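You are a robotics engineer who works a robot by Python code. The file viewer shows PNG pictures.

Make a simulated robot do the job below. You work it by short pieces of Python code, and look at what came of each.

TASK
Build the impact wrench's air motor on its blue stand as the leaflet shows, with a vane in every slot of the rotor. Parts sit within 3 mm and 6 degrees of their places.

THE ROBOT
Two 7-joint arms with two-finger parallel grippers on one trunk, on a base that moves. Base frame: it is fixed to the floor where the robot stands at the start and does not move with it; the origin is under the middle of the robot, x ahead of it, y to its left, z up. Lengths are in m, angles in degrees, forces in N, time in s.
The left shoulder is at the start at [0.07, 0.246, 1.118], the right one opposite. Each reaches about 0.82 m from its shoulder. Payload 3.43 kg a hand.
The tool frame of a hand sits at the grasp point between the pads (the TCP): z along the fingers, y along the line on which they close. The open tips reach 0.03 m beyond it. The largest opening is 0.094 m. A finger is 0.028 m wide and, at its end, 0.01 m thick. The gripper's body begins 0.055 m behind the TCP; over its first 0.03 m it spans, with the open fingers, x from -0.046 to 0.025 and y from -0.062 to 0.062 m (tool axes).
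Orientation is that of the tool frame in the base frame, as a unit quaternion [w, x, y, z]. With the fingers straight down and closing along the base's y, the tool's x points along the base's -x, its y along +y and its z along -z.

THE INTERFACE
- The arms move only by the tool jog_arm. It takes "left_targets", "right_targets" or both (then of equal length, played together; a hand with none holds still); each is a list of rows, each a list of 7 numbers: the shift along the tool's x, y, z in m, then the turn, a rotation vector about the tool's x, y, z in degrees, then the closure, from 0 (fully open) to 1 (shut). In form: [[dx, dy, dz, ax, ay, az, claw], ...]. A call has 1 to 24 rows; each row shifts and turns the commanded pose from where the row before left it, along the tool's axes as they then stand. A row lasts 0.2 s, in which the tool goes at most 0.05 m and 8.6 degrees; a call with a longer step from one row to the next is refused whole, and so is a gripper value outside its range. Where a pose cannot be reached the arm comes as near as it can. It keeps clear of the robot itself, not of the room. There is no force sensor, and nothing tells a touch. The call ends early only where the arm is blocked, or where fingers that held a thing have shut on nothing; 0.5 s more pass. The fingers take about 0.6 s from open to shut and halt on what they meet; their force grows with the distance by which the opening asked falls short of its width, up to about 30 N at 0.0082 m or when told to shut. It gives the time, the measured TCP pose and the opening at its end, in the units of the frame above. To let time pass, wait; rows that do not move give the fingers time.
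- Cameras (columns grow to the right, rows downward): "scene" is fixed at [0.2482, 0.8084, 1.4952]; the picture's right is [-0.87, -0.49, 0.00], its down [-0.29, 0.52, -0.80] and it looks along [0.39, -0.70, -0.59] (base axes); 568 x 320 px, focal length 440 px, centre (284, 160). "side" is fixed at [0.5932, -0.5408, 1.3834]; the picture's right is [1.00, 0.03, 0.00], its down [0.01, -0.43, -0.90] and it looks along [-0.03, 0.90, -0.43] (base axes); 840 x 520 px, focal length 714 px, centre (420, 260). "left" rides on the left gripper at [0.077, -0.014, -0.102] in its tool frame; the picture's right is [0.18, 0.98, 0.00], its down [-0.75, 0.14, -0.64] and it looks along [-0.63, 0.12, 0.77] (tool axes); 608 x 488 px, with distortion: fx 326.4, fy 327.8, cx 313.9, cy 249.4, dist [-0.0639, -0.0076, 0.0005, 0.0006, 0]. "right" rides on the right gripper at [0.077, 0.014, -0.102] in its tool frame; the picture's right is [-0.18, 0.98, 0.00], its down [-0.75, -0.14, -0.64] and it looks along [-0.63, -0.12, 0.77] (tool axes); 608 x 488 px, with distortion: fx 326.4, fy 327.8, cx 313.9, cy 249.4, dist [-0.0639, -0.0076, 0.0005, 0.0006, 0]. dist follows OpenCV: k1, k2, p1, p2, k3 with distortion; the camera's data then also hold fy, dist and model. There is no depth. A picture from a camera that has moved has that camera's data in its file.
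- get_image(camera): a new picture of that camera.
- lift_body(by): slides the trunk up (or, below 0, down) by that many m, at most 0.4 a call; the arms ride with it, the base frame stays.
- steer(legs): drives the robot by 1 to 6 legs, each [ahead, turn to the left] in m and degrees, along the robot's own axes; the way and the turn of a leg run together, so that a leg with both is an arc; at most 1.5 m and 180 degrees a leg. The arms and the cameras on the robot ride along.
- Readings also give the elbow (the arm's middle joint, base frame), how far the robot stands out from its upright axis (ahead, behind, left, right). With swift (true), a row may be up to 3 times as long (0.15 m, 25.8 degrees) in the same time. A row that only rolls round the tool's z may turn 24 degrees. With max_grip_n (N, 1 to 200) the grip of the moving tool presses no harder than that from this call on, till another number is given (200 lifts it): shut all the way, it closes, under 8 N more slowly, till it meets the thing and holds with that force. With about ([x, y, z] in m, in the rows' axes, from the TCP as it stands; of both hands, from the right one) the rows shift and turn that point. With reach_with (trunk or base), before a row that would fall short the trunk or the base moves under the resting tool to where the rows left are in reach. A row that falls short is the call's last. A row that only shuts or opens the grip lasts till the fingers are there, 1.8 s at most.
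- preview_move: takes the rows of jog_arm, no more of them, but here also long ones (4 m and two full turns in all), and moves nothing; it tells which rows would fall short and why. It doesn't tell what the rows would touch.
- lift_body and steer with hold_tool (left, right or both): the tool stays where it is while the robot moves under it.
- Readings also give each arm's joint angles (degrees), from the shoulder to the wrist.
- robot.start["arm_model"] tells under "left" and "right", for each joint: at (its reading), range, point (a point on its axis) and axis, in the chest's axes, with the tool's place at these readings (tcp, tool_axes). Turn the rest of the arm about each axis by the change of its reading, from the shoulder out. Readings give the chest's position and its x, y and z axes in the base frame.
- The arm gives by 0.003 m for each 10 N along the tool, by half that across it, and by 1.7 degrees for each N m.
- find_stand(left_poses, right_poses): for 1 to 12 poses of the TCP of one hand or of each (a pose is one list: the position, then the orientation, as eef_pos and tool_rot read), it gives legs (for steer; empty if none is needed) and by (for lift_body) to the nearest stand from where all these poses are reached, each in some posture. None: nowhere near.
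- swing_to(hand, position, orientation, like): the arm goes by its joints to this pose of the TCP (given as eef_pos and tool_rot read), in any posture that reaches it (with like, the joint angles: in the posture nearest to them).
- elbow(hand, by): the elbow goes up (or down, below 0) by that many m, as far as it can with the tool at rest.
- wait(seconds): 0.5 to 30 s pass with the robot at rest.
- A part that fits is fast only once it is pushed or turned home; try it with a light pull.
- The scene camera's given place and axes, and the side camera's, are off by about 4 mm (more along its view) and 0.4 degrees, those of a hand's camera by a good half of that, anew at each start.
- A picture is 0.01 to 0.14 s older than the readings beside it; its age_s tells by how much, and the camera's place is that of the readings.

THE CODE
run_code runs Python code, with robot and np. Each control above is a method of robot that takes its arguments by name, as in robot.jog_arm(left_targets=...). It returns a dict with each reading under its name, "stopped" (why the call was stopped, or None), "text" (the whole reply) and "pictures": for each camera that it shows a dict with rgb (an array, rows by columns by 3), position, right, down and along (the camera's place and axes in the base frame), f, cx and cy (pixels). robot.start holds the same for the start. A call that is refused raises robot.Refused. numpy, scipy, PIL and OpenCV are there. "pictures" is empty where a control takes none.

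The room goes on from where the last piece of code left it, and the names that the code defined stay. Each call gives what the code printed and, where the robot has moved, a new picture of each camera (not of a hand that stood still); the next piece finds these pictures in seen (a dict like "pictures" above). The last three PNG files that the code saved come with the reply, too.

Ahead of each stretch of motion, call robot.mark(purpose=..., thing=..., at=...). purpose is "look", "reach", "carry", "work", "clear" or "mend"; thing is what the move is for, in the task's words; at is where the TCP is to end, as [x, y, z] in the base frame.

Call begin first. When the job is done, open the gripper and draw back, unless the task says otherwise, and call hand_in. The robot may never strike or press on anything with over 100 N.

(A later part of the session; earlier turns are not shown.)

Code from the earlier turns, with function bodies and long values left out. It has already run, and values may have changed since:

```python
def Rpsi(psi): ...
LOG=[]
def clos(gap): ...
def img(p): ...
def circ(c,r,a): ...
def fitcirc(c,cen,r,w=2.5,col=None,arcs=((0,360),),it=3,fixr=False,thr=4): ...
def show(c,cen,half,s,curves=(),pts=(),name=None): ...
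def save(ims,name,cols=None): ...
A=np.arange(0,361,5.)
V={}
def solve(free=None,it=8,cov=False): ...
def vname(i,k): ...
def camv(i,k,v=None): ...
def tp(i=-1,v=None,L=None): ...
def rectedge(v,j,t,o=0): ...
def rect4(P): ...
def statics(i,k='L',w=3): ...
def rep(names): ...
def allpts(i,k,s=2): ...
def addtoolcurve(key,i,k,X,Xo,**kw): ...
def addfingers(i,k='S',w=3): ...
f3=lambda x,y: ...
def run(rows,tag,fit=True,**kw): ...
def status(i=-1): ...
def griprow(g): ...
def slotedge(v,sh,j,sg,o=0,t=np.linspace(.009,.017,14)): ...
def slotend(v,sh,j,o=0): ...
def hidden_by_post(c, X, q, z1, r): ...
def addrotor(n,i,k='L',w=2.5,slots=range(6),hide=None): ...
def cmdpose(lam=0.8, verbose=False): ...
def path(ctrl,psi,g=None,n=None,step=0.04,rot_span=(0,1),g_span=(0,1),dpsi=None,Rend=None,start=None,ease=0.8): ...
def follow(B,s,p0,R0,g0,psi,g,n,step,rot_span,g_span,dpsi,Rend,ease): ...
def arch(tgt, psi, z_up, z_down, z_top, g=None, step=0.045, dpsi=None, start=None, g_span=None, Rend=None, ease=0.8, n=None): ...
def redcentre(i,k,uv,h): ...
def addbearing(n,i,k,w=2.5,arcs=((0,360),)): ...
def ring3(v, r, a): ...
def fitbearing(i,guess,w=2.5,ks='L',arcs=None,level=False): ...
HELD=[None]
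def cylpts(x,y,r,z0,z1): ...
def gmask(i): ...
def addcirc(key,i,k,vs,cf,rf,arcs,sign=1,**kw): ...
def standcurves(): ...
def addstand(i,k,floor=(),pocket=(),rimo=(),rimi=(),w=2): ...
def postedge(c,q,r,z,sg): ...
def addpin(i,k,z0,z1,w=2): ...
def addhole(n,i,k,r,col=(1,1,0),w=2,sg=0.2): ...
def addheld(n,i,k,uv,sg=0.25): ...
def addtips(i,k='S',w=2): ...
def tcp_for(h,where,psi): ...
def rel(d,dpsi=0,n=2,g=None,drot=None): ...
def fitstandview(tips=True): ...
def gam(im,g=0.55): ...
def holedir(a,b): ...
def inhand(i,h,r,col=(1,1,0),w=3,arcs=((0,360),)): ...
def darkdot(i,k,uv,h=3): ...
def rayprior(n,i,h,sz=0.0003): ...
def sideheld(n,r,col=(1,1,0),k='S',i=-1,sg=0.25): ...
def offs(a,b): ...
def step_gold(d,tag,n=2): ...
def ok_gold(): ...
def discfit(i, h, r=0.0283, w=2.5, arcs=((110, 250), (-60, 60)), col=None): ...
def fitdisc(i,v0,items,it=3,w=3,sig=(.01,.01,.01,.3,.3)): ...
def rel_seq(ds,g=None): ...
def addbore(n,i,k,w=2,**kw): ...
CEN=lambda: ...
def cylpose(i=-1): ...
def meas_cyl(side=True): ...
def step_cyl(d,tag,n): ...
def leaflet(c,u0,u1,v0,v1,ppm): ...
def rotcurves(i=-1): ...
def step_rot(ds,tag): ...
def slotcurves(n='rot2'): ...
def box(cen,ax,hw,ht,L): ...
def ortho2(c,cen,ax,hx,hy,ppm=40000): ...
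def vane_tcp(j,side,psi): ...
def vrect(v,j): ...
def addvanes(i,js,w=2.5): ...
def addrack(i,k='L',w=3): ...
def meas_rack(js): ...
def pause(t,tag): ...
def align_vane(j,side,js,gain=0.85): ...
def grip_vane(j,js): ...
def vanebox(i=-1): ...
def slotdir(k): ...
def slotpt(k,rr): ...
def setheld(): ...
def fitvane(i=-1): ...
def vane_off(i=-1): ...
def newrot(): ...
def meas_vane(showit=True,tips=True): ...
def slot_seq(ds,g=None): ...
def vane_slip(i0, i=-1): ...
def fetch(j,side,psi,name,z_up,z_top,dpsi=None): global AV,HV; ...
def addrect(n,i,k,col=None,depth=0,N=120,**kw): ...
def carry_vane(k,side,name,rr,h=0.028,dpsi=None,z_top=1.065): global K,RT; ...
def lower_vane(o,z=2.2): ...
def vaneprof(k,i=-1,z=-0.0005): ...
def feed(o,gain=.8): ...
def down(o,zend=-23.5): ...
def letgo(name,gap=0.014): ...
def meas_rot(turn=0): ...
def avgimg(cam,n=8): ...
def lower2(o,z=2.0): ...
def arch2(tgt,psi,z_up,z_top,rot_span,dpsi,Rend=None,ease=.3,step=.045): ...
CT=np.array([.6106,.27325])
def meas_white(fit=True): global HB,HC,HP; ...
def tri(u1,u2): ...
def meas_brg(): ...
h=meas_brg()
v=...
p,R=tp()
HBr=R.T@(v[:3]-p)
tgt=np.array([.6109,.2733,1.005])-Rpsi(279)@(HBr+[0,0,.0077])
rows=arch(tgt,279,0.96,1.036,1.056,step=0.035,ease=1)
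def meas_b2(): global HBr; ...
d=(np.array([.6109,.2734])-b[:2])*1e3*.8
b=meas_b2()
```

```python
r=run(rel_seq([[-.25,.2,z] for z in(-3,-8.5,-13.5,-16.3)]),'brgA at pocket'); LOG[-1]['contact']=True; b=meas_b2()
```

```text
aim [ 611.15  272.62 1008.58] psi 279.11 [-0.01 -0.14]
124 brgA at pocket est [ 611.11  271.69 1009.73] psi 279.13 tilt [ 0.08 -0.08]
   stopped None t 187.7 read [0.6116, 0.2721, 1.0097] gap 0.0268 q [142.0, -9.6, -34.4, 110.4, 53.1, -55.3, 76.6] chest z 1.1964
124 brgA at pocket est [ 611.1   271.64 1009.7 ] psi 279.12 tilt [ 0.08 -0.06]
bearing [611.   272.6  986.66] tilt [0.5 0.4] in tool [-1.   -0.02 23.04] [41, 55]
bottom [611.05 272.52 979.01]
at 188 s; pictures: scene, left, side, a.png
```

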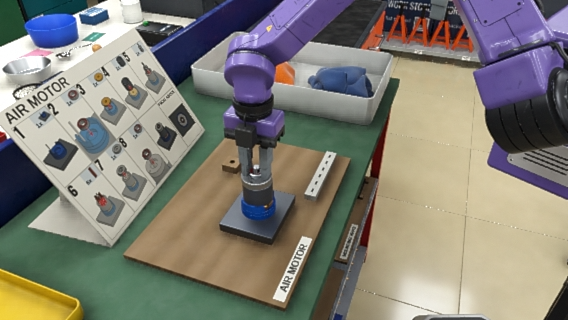

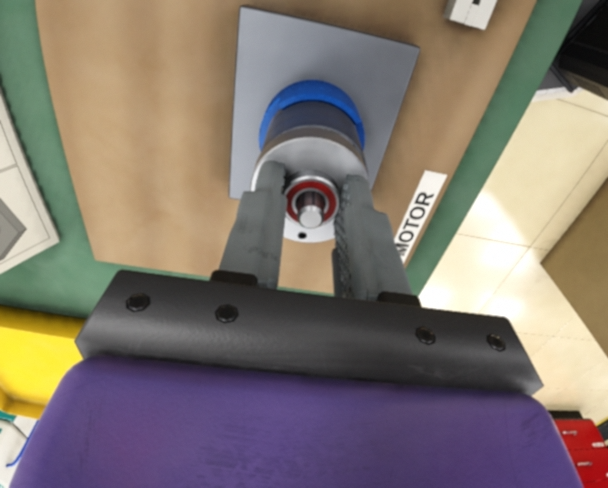

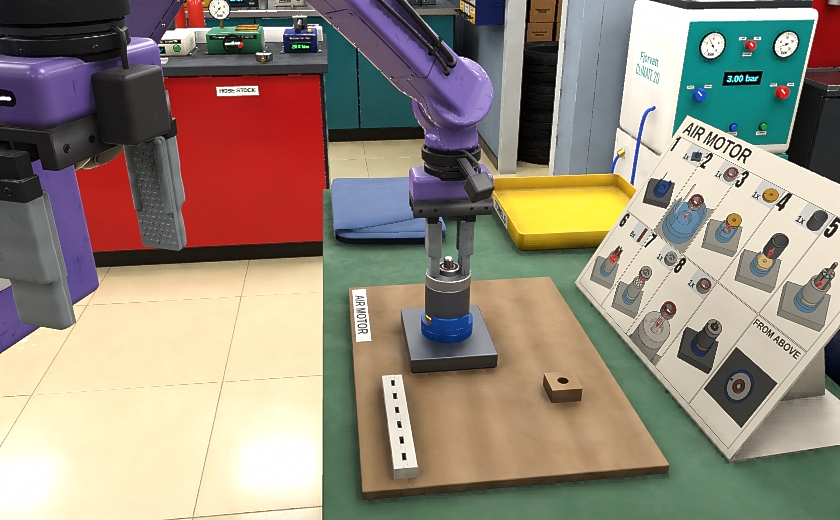

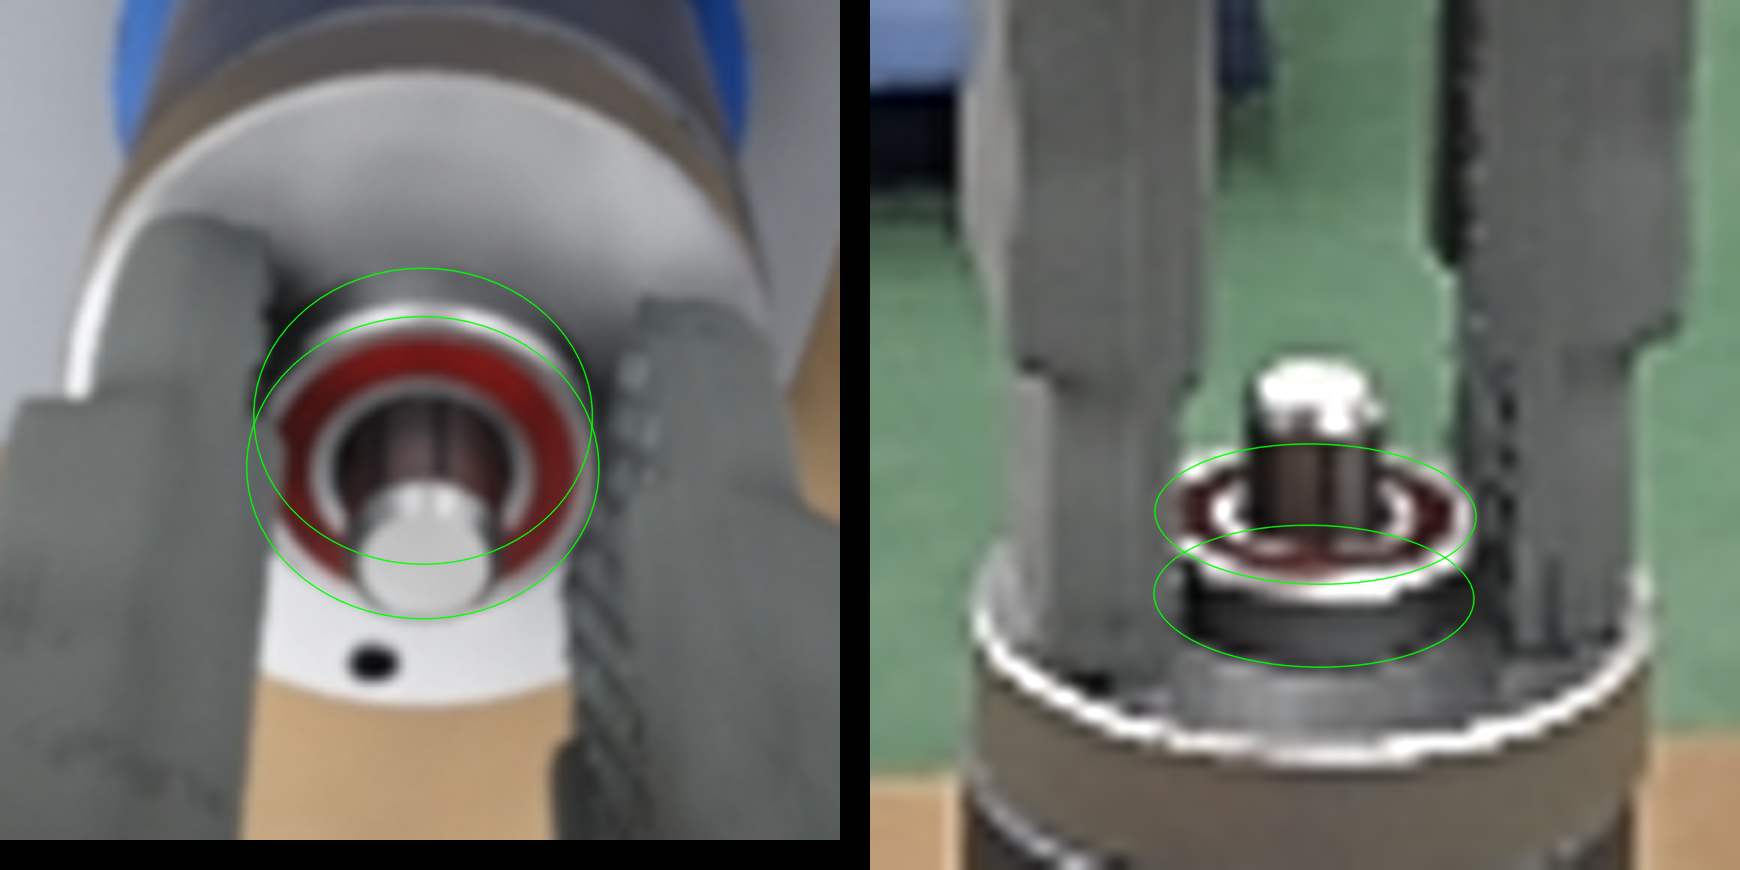

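```python
r=run(rel_seq([[-.05,.9,-.2],[-.05,.9,-1.2]]),'brgA in mouth'); LOG[-1]['contact']=True; b=meas_b2()
if np.linalg.norm(b[:2]-[.611,.2736])<.0008:
    robot.mark(purpose="clear",thing="second bearing",at=[float(x) for x in tp()[0]])
    r=run(griprow(clos(0.036)),'brgA released'); HELD[0]=None; addtips(-1); solve([vname(-1,'L')])
    v=fitbearing(-1,[.611,.2736,.980],5,'LS')
    cs=[circ(v[:3],.0135,A)]; save([show(camv(-1,'L'),v[:3],70,6,cs),show(camv(-1,'S'),[*CT,.985],29,15)],'a.png',2)
```

```text
aim [ 611.05  272.53 1008.5 ] psi 279.12 [ 0.08 -0.06]
125 brgA in mouth est [ 610.85  271.58 1009.72] psi 279.09 tilt [ 0.1  -0.06]
   stopped None t 188.4 read [0.6114, 0.2719, 1.0097] gap 0.0268 q [141.8, -9.4, -34.4, 110.2, 53.1, -55.3, 76.5] chest z 1.1982
125 brgA in mouth est [ 610.84  271.54 1009.69] psi 279.09 tilt [ 0.09 -0.05]
bearing [610.76 272.49 986.69] tilt [0.6 0.4] in tool [-0.98 -0.03 23.  ] [41, 54]
bottom [610.8  272.43 979.  ]
at 188 s; pictures: scene, side, a.png
```

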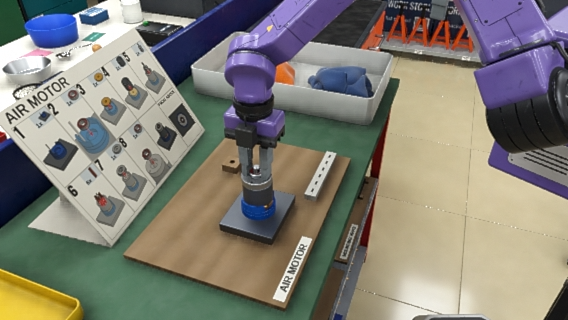

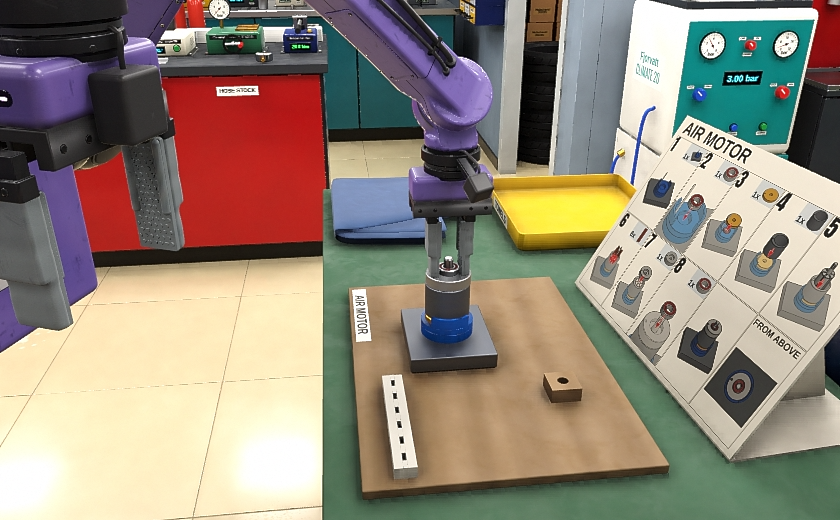

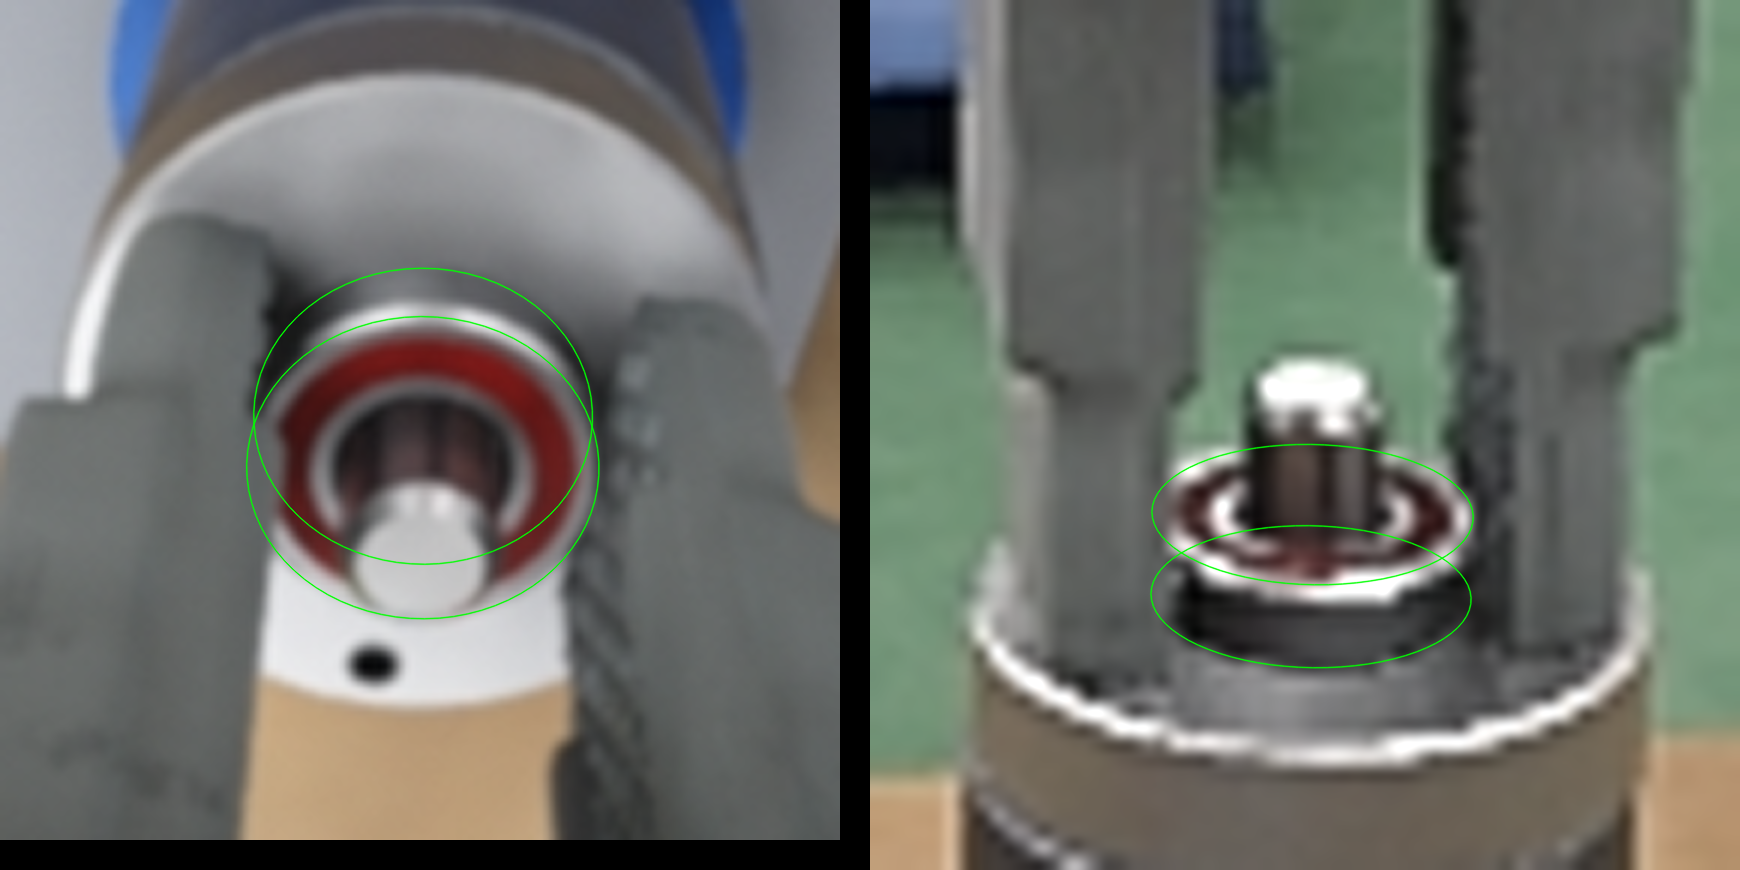

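```python
for i in (117,118,124,125):
    c=camv(i,'L'); cen,rr,res,E=fitcirc(c,[.607,.2972,.9785],.0021,w=3,col=(1,1,1))
    c2,r2,res2,E2=fitcirc(c,[.611,.2736,.9780],.0288,w=2,col=(-1,-1,-1),arcs=((245,315),(80,118)))
    print(i,'pin hole',(cen*1e3).round(2),'outline',(c2*1e3).round(2),round(r2*1e3,2),round(res2,2),len(E2))
save([gam(show(camv(i,'S'),[*CT,.982],22,19),.6) for i in(123,125)],'a.png',2)
save([gam(show(camv(-1,'L'),b,40,10,[circ([.611,.2736,.9784],.0142,A)]),.6),gam(show(camv(-1,'L'),b,40,10),.6)],'b.png',2)
```

```text
117 pin hole [607.06 297.27 978.5 ] outline [611.14 273.39 978.  ] 28.9 0.01 28
118 pin hole [607.03 297.19 978.5 ] outline [611.1  273.37 978.  ] 28.91 0.04 28
124 pin hole [607.05 296.99 978.5 ] outline [611.17 273.15 978.  ] 28.82 0.04 28
125 pin hole [606.74 297.04 978.5 ] outline [610.98 273.22 978.  ] 28.83 0.04 28
at 188 s; pictures: a.png, b.png
```

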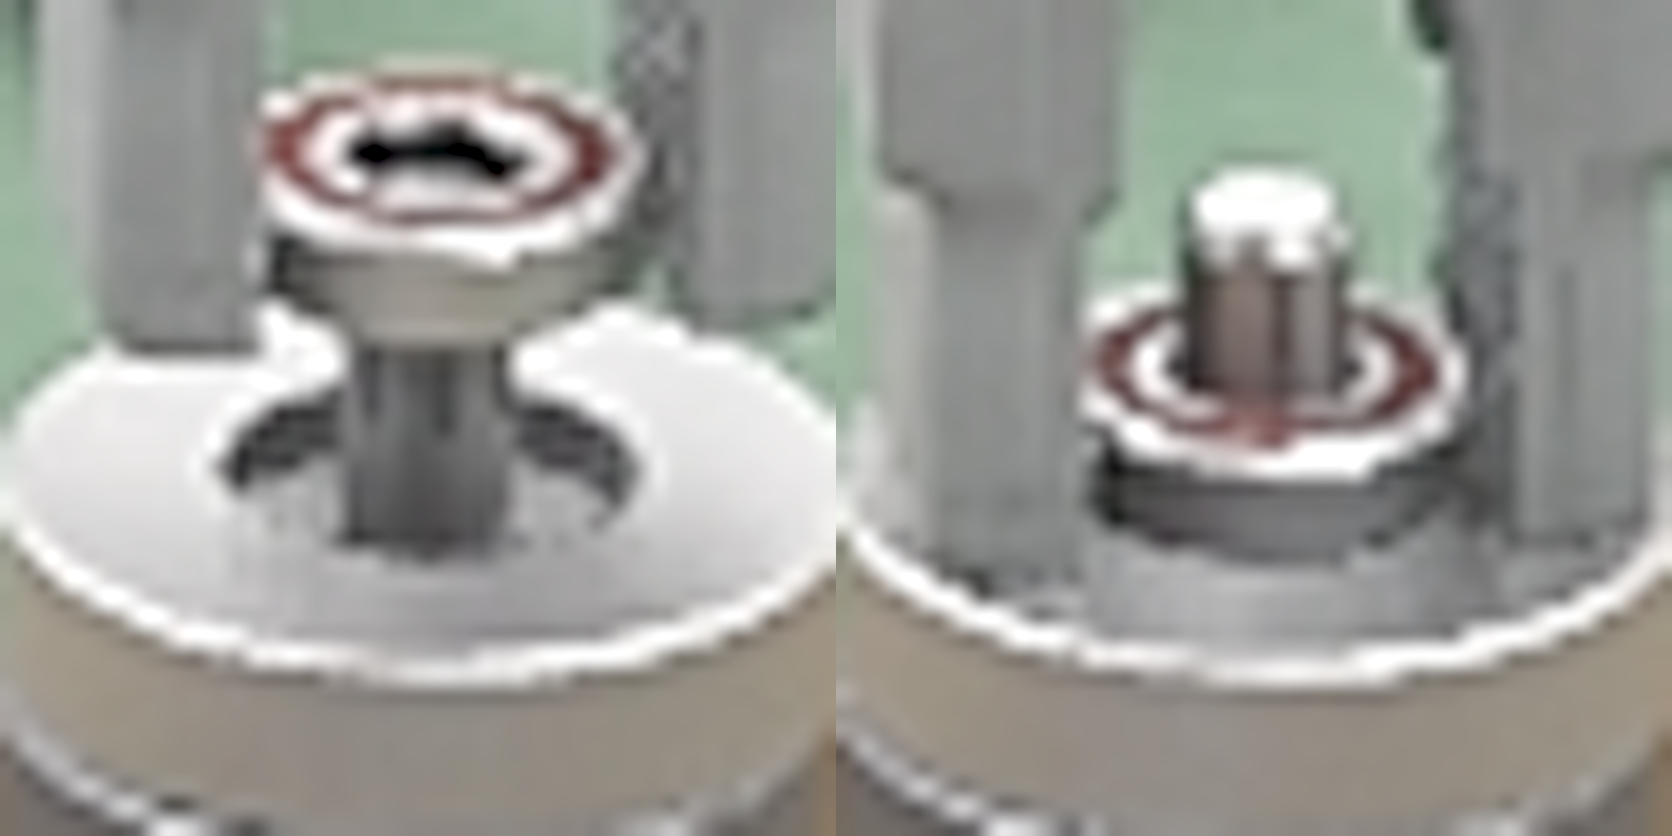

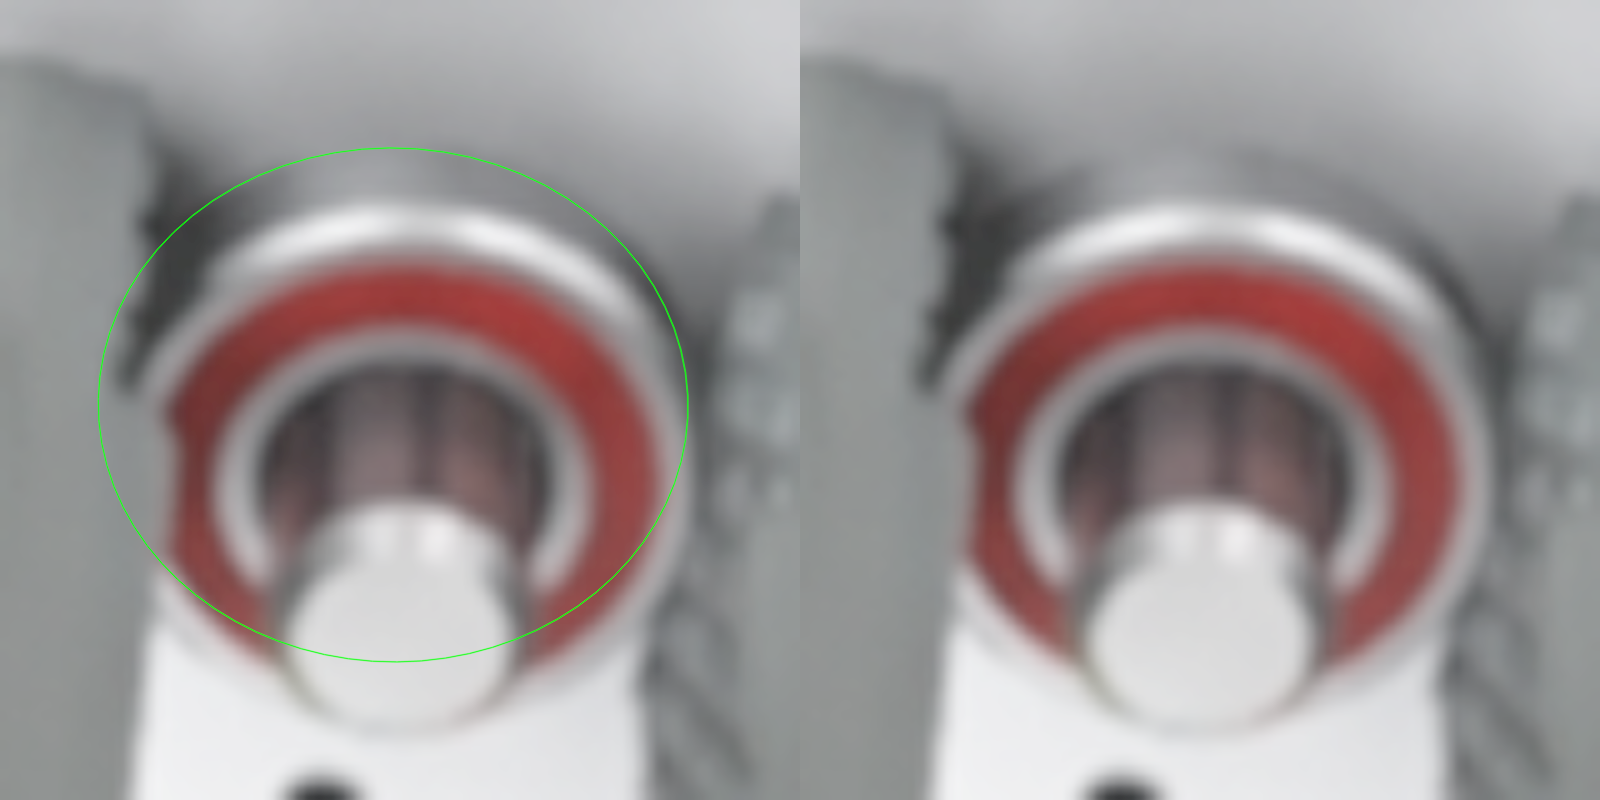

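```python
robot.mark(purpose="clear",thing="second bearing",at=[float(x) for x in tp()[0]])
r=run(rel_seq([[0,0,2.4]]),'ease'); LOG[-1]['contact']=True; b=meas_b2()
if np.linalg.norm(b[:2]-[.61095,.27325])<.0009:
    r=run(griprow(clos(0.036)),'brgA released'); HELD[0]=None; addtips(-1); solve([vname(-1,'L')])
    v=fitbearing(-1,[.611,.2733,.980],5,'LS')
    cs=[circ(v[:3],.0135,A)]; save([show(camv(-1,'L'),v[:3],70,6,cs),show(camv(-1,'S'),[*CT,.985],29,15)],'a.png',2)
```

```text
aim [ 610.84  271.54 1012.09] psi 279.09 [ 0.09 -0.05]
126 ease est [ 610.9   272.95 1009.77] psi 279.06 tilt [ 0.02 -0.12]
   stopped None t 189.0 read [0.6109, 0.2741, 1.0101] gap 0.0268 q [141.9, -9.3, -34.5, 110.3, 53.0, -55.4, 76.4] chest z 1.1967
126 ease est [ 610.9   272.9  1009.75] psi 279.06 tilt [ 0.02 -0.11]
bearing [610.73 273.98 986.46] tilt [1.2 0.7] in tool [-1.13  0.   23.29] [43, 55]
bottom [610.82 273.76 979.06]
aim [ 610.9   272.9  1009.75] psi 279.06 [ 0.02 -0.11]
127 brgA released est [ 611.5   273.84 1009.79] psi 279.08 tilt [ 0.02 -0.19]
   stopped None t 189.5 read [0.6124, 0.2748, 1.0097] gap 0.0359 q [141.9, -9.2, -34.6, 110.1, 53.0, -55.5, 76.4] chest z 1.1968
bearing [610.91 273.19 980.57] tilt [0.8 0.6] in tool [ 0.42  0.67 29.2 ] [49, 60, 62, 39]
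at 190 s; pictures: scene, left, side, a.png
```

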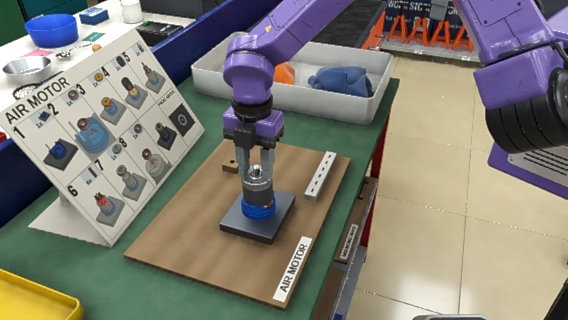

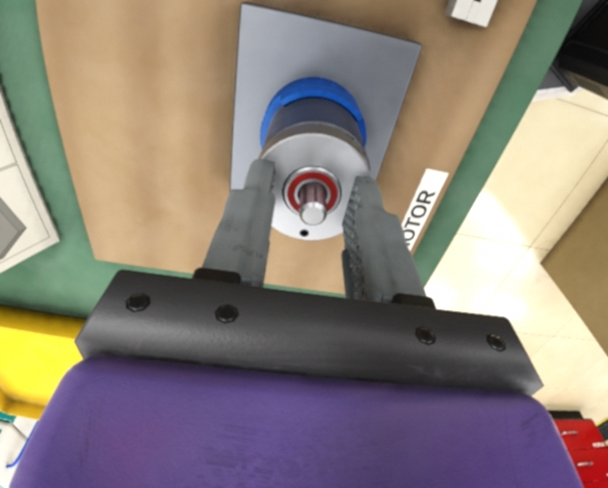

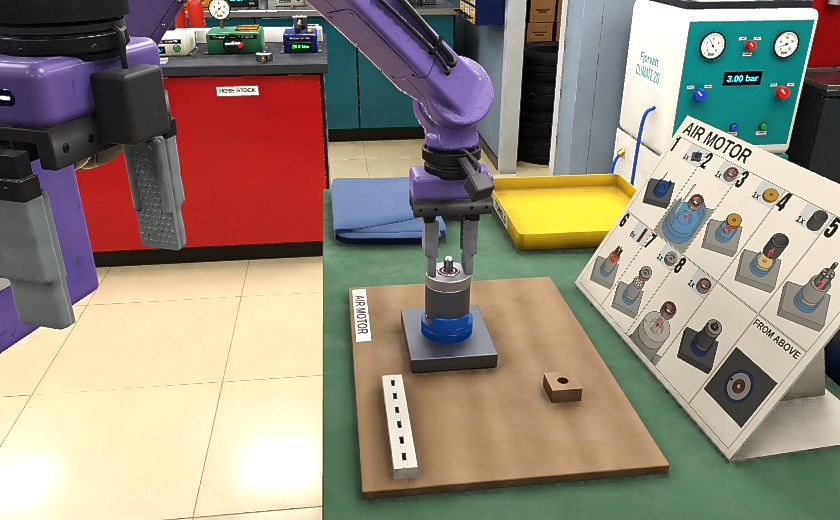

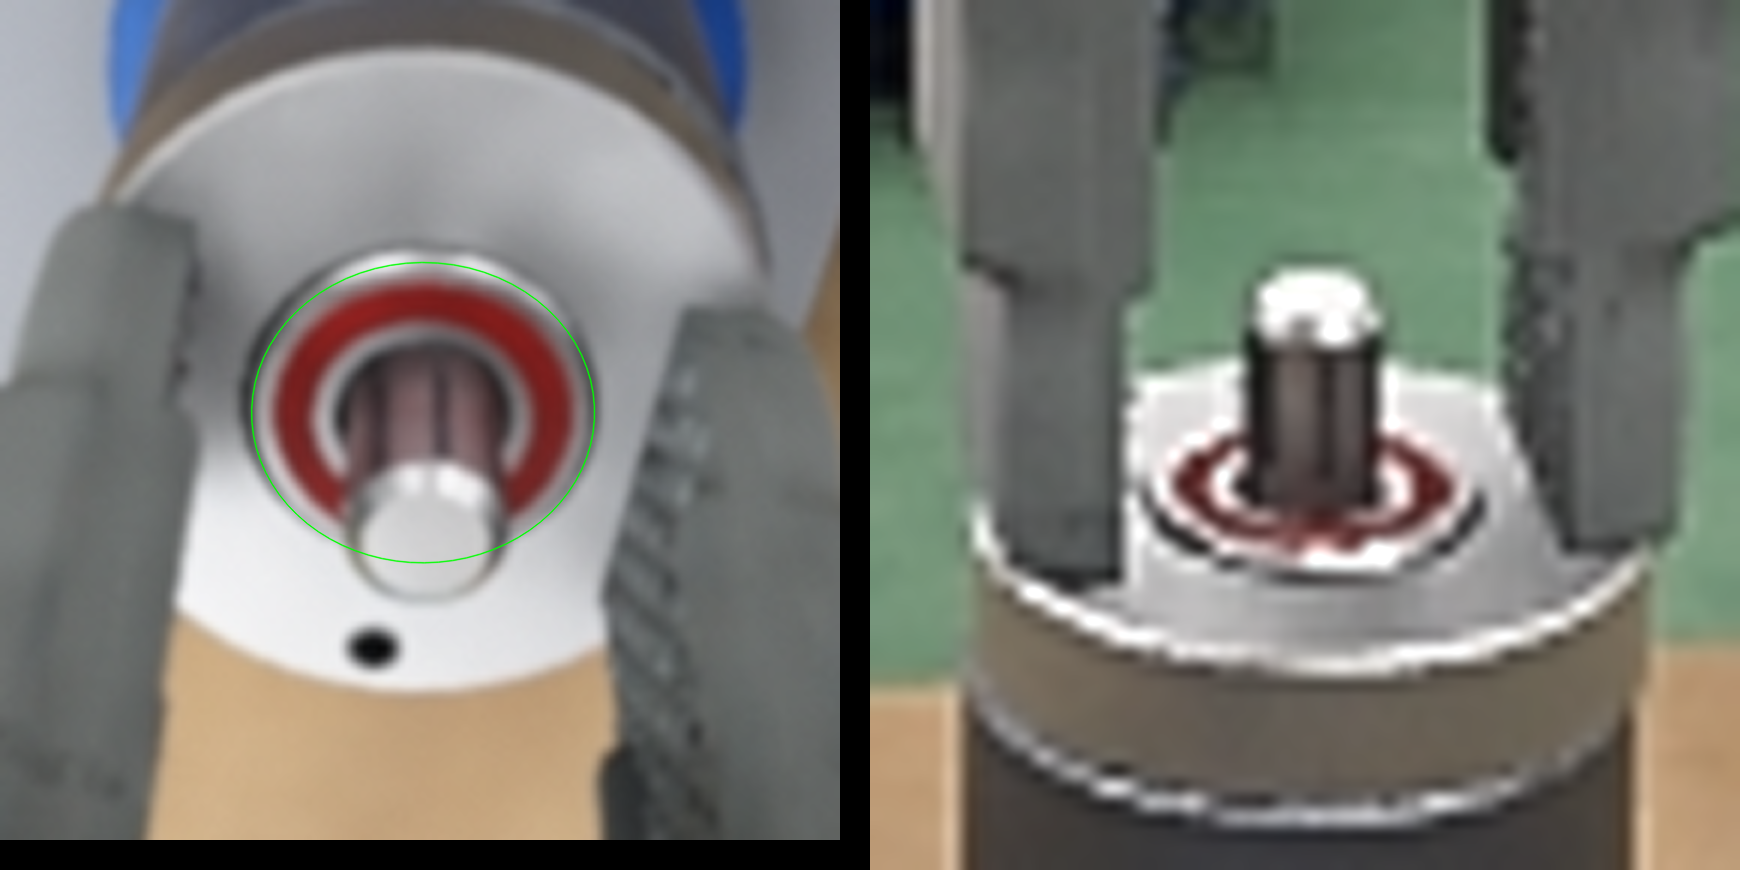

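```python
p0=cmdpose()[0]; tgt=np.array([.555,.315,1.125]); robot.mark(purpose="clear",thing="air motor",at=[float(x) for x in tgt])
rows=path([[p0[0],p0[1],1.07],[p0[0],p0[1],1.11],tgt],279,g=0.0,step=0.035,g_span=(.12,1),ease=1)
r=run(rows,'clear'); v=fitbearing(-1,[.611,.2733,.9805],3,'LS')
c=camv(-1,'L'); print('pin hole',fitcirc(c,[.6068,.2971,.9785],.0021,w=3,col=(1,1,1))[0]*1e3,'pin',V['pintip']*1e3,'stand',CEN()*1e3)
save([show(camv(-1,'L'),[*CT,.95],58,5),show(camv(-1,'S'),[*CT,.94],58,5),show(camv(-1,'C'),[*CT,.94],36,8)],'a.png',3)
save([img(camv(0,'C').p).astype(np.uint8),img(camv(-1,'C').p).astype(np.uint8)],'b.png',2)
```

```text
aim [ 555.78  315.13 1124.69] psi 279.02 [ 0.   -0.09]
128 clear est [ 555.99  314.39 1124.64] psi 279.05 tilt [ 0.02 -0.02]
   stopped None t 191.5 read [0.5557, 0.3145, 1.1238] gap 0.0941 q [159.1, -14.1, -44.1, 116.5, 47.9, -71.1, 78.6] chest z 1.1968
bearing [611.01 273.34 980.65] tilt [ 0.7 -0. ] in tool [ 49.13 -47.83 144.02] [72, 69, 65, 43]
pin hole [607.1747 297.3891 978.5   ] pin [606.6433 297.1703 974.8841] stand [610.2944 273.2249 911.669 ]
at 191 s; pictures: scene, left, side, a.png, b.png
```

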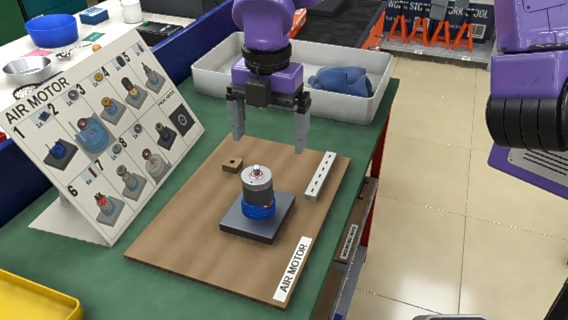

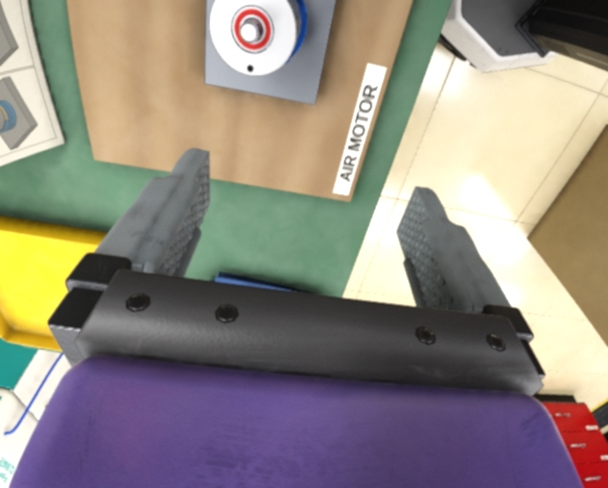

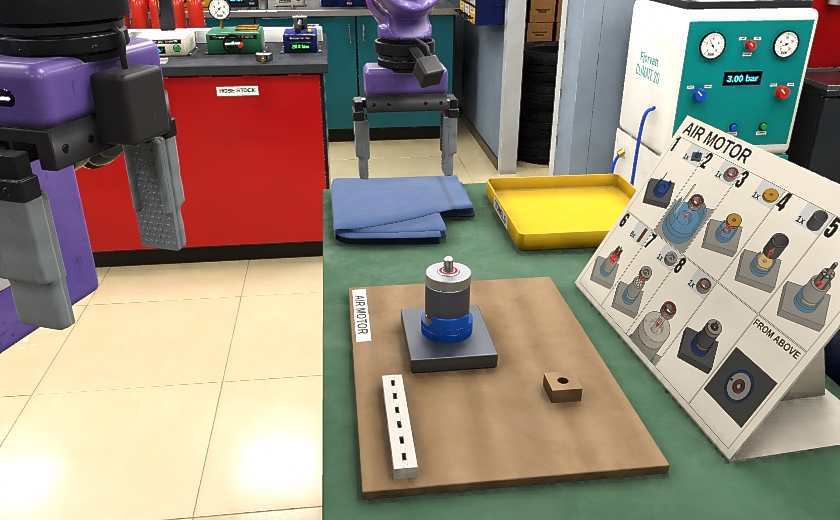

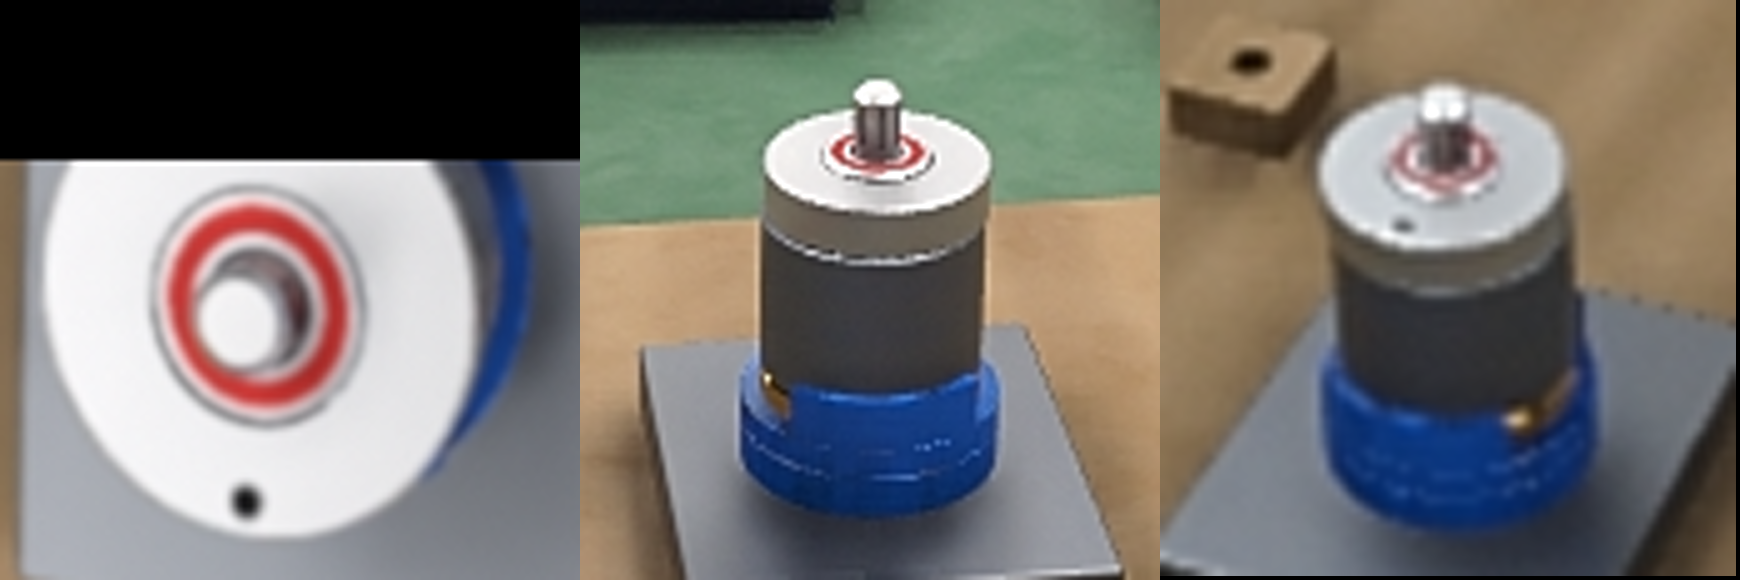

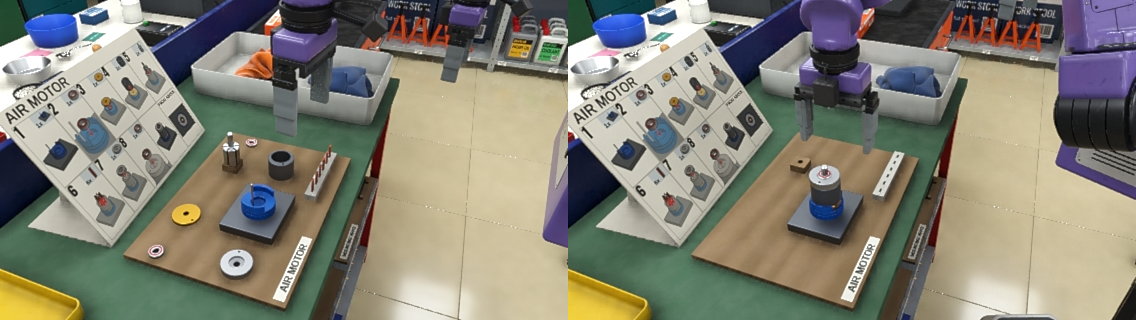

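Request:
hand_in()

```text
Handed in.
```

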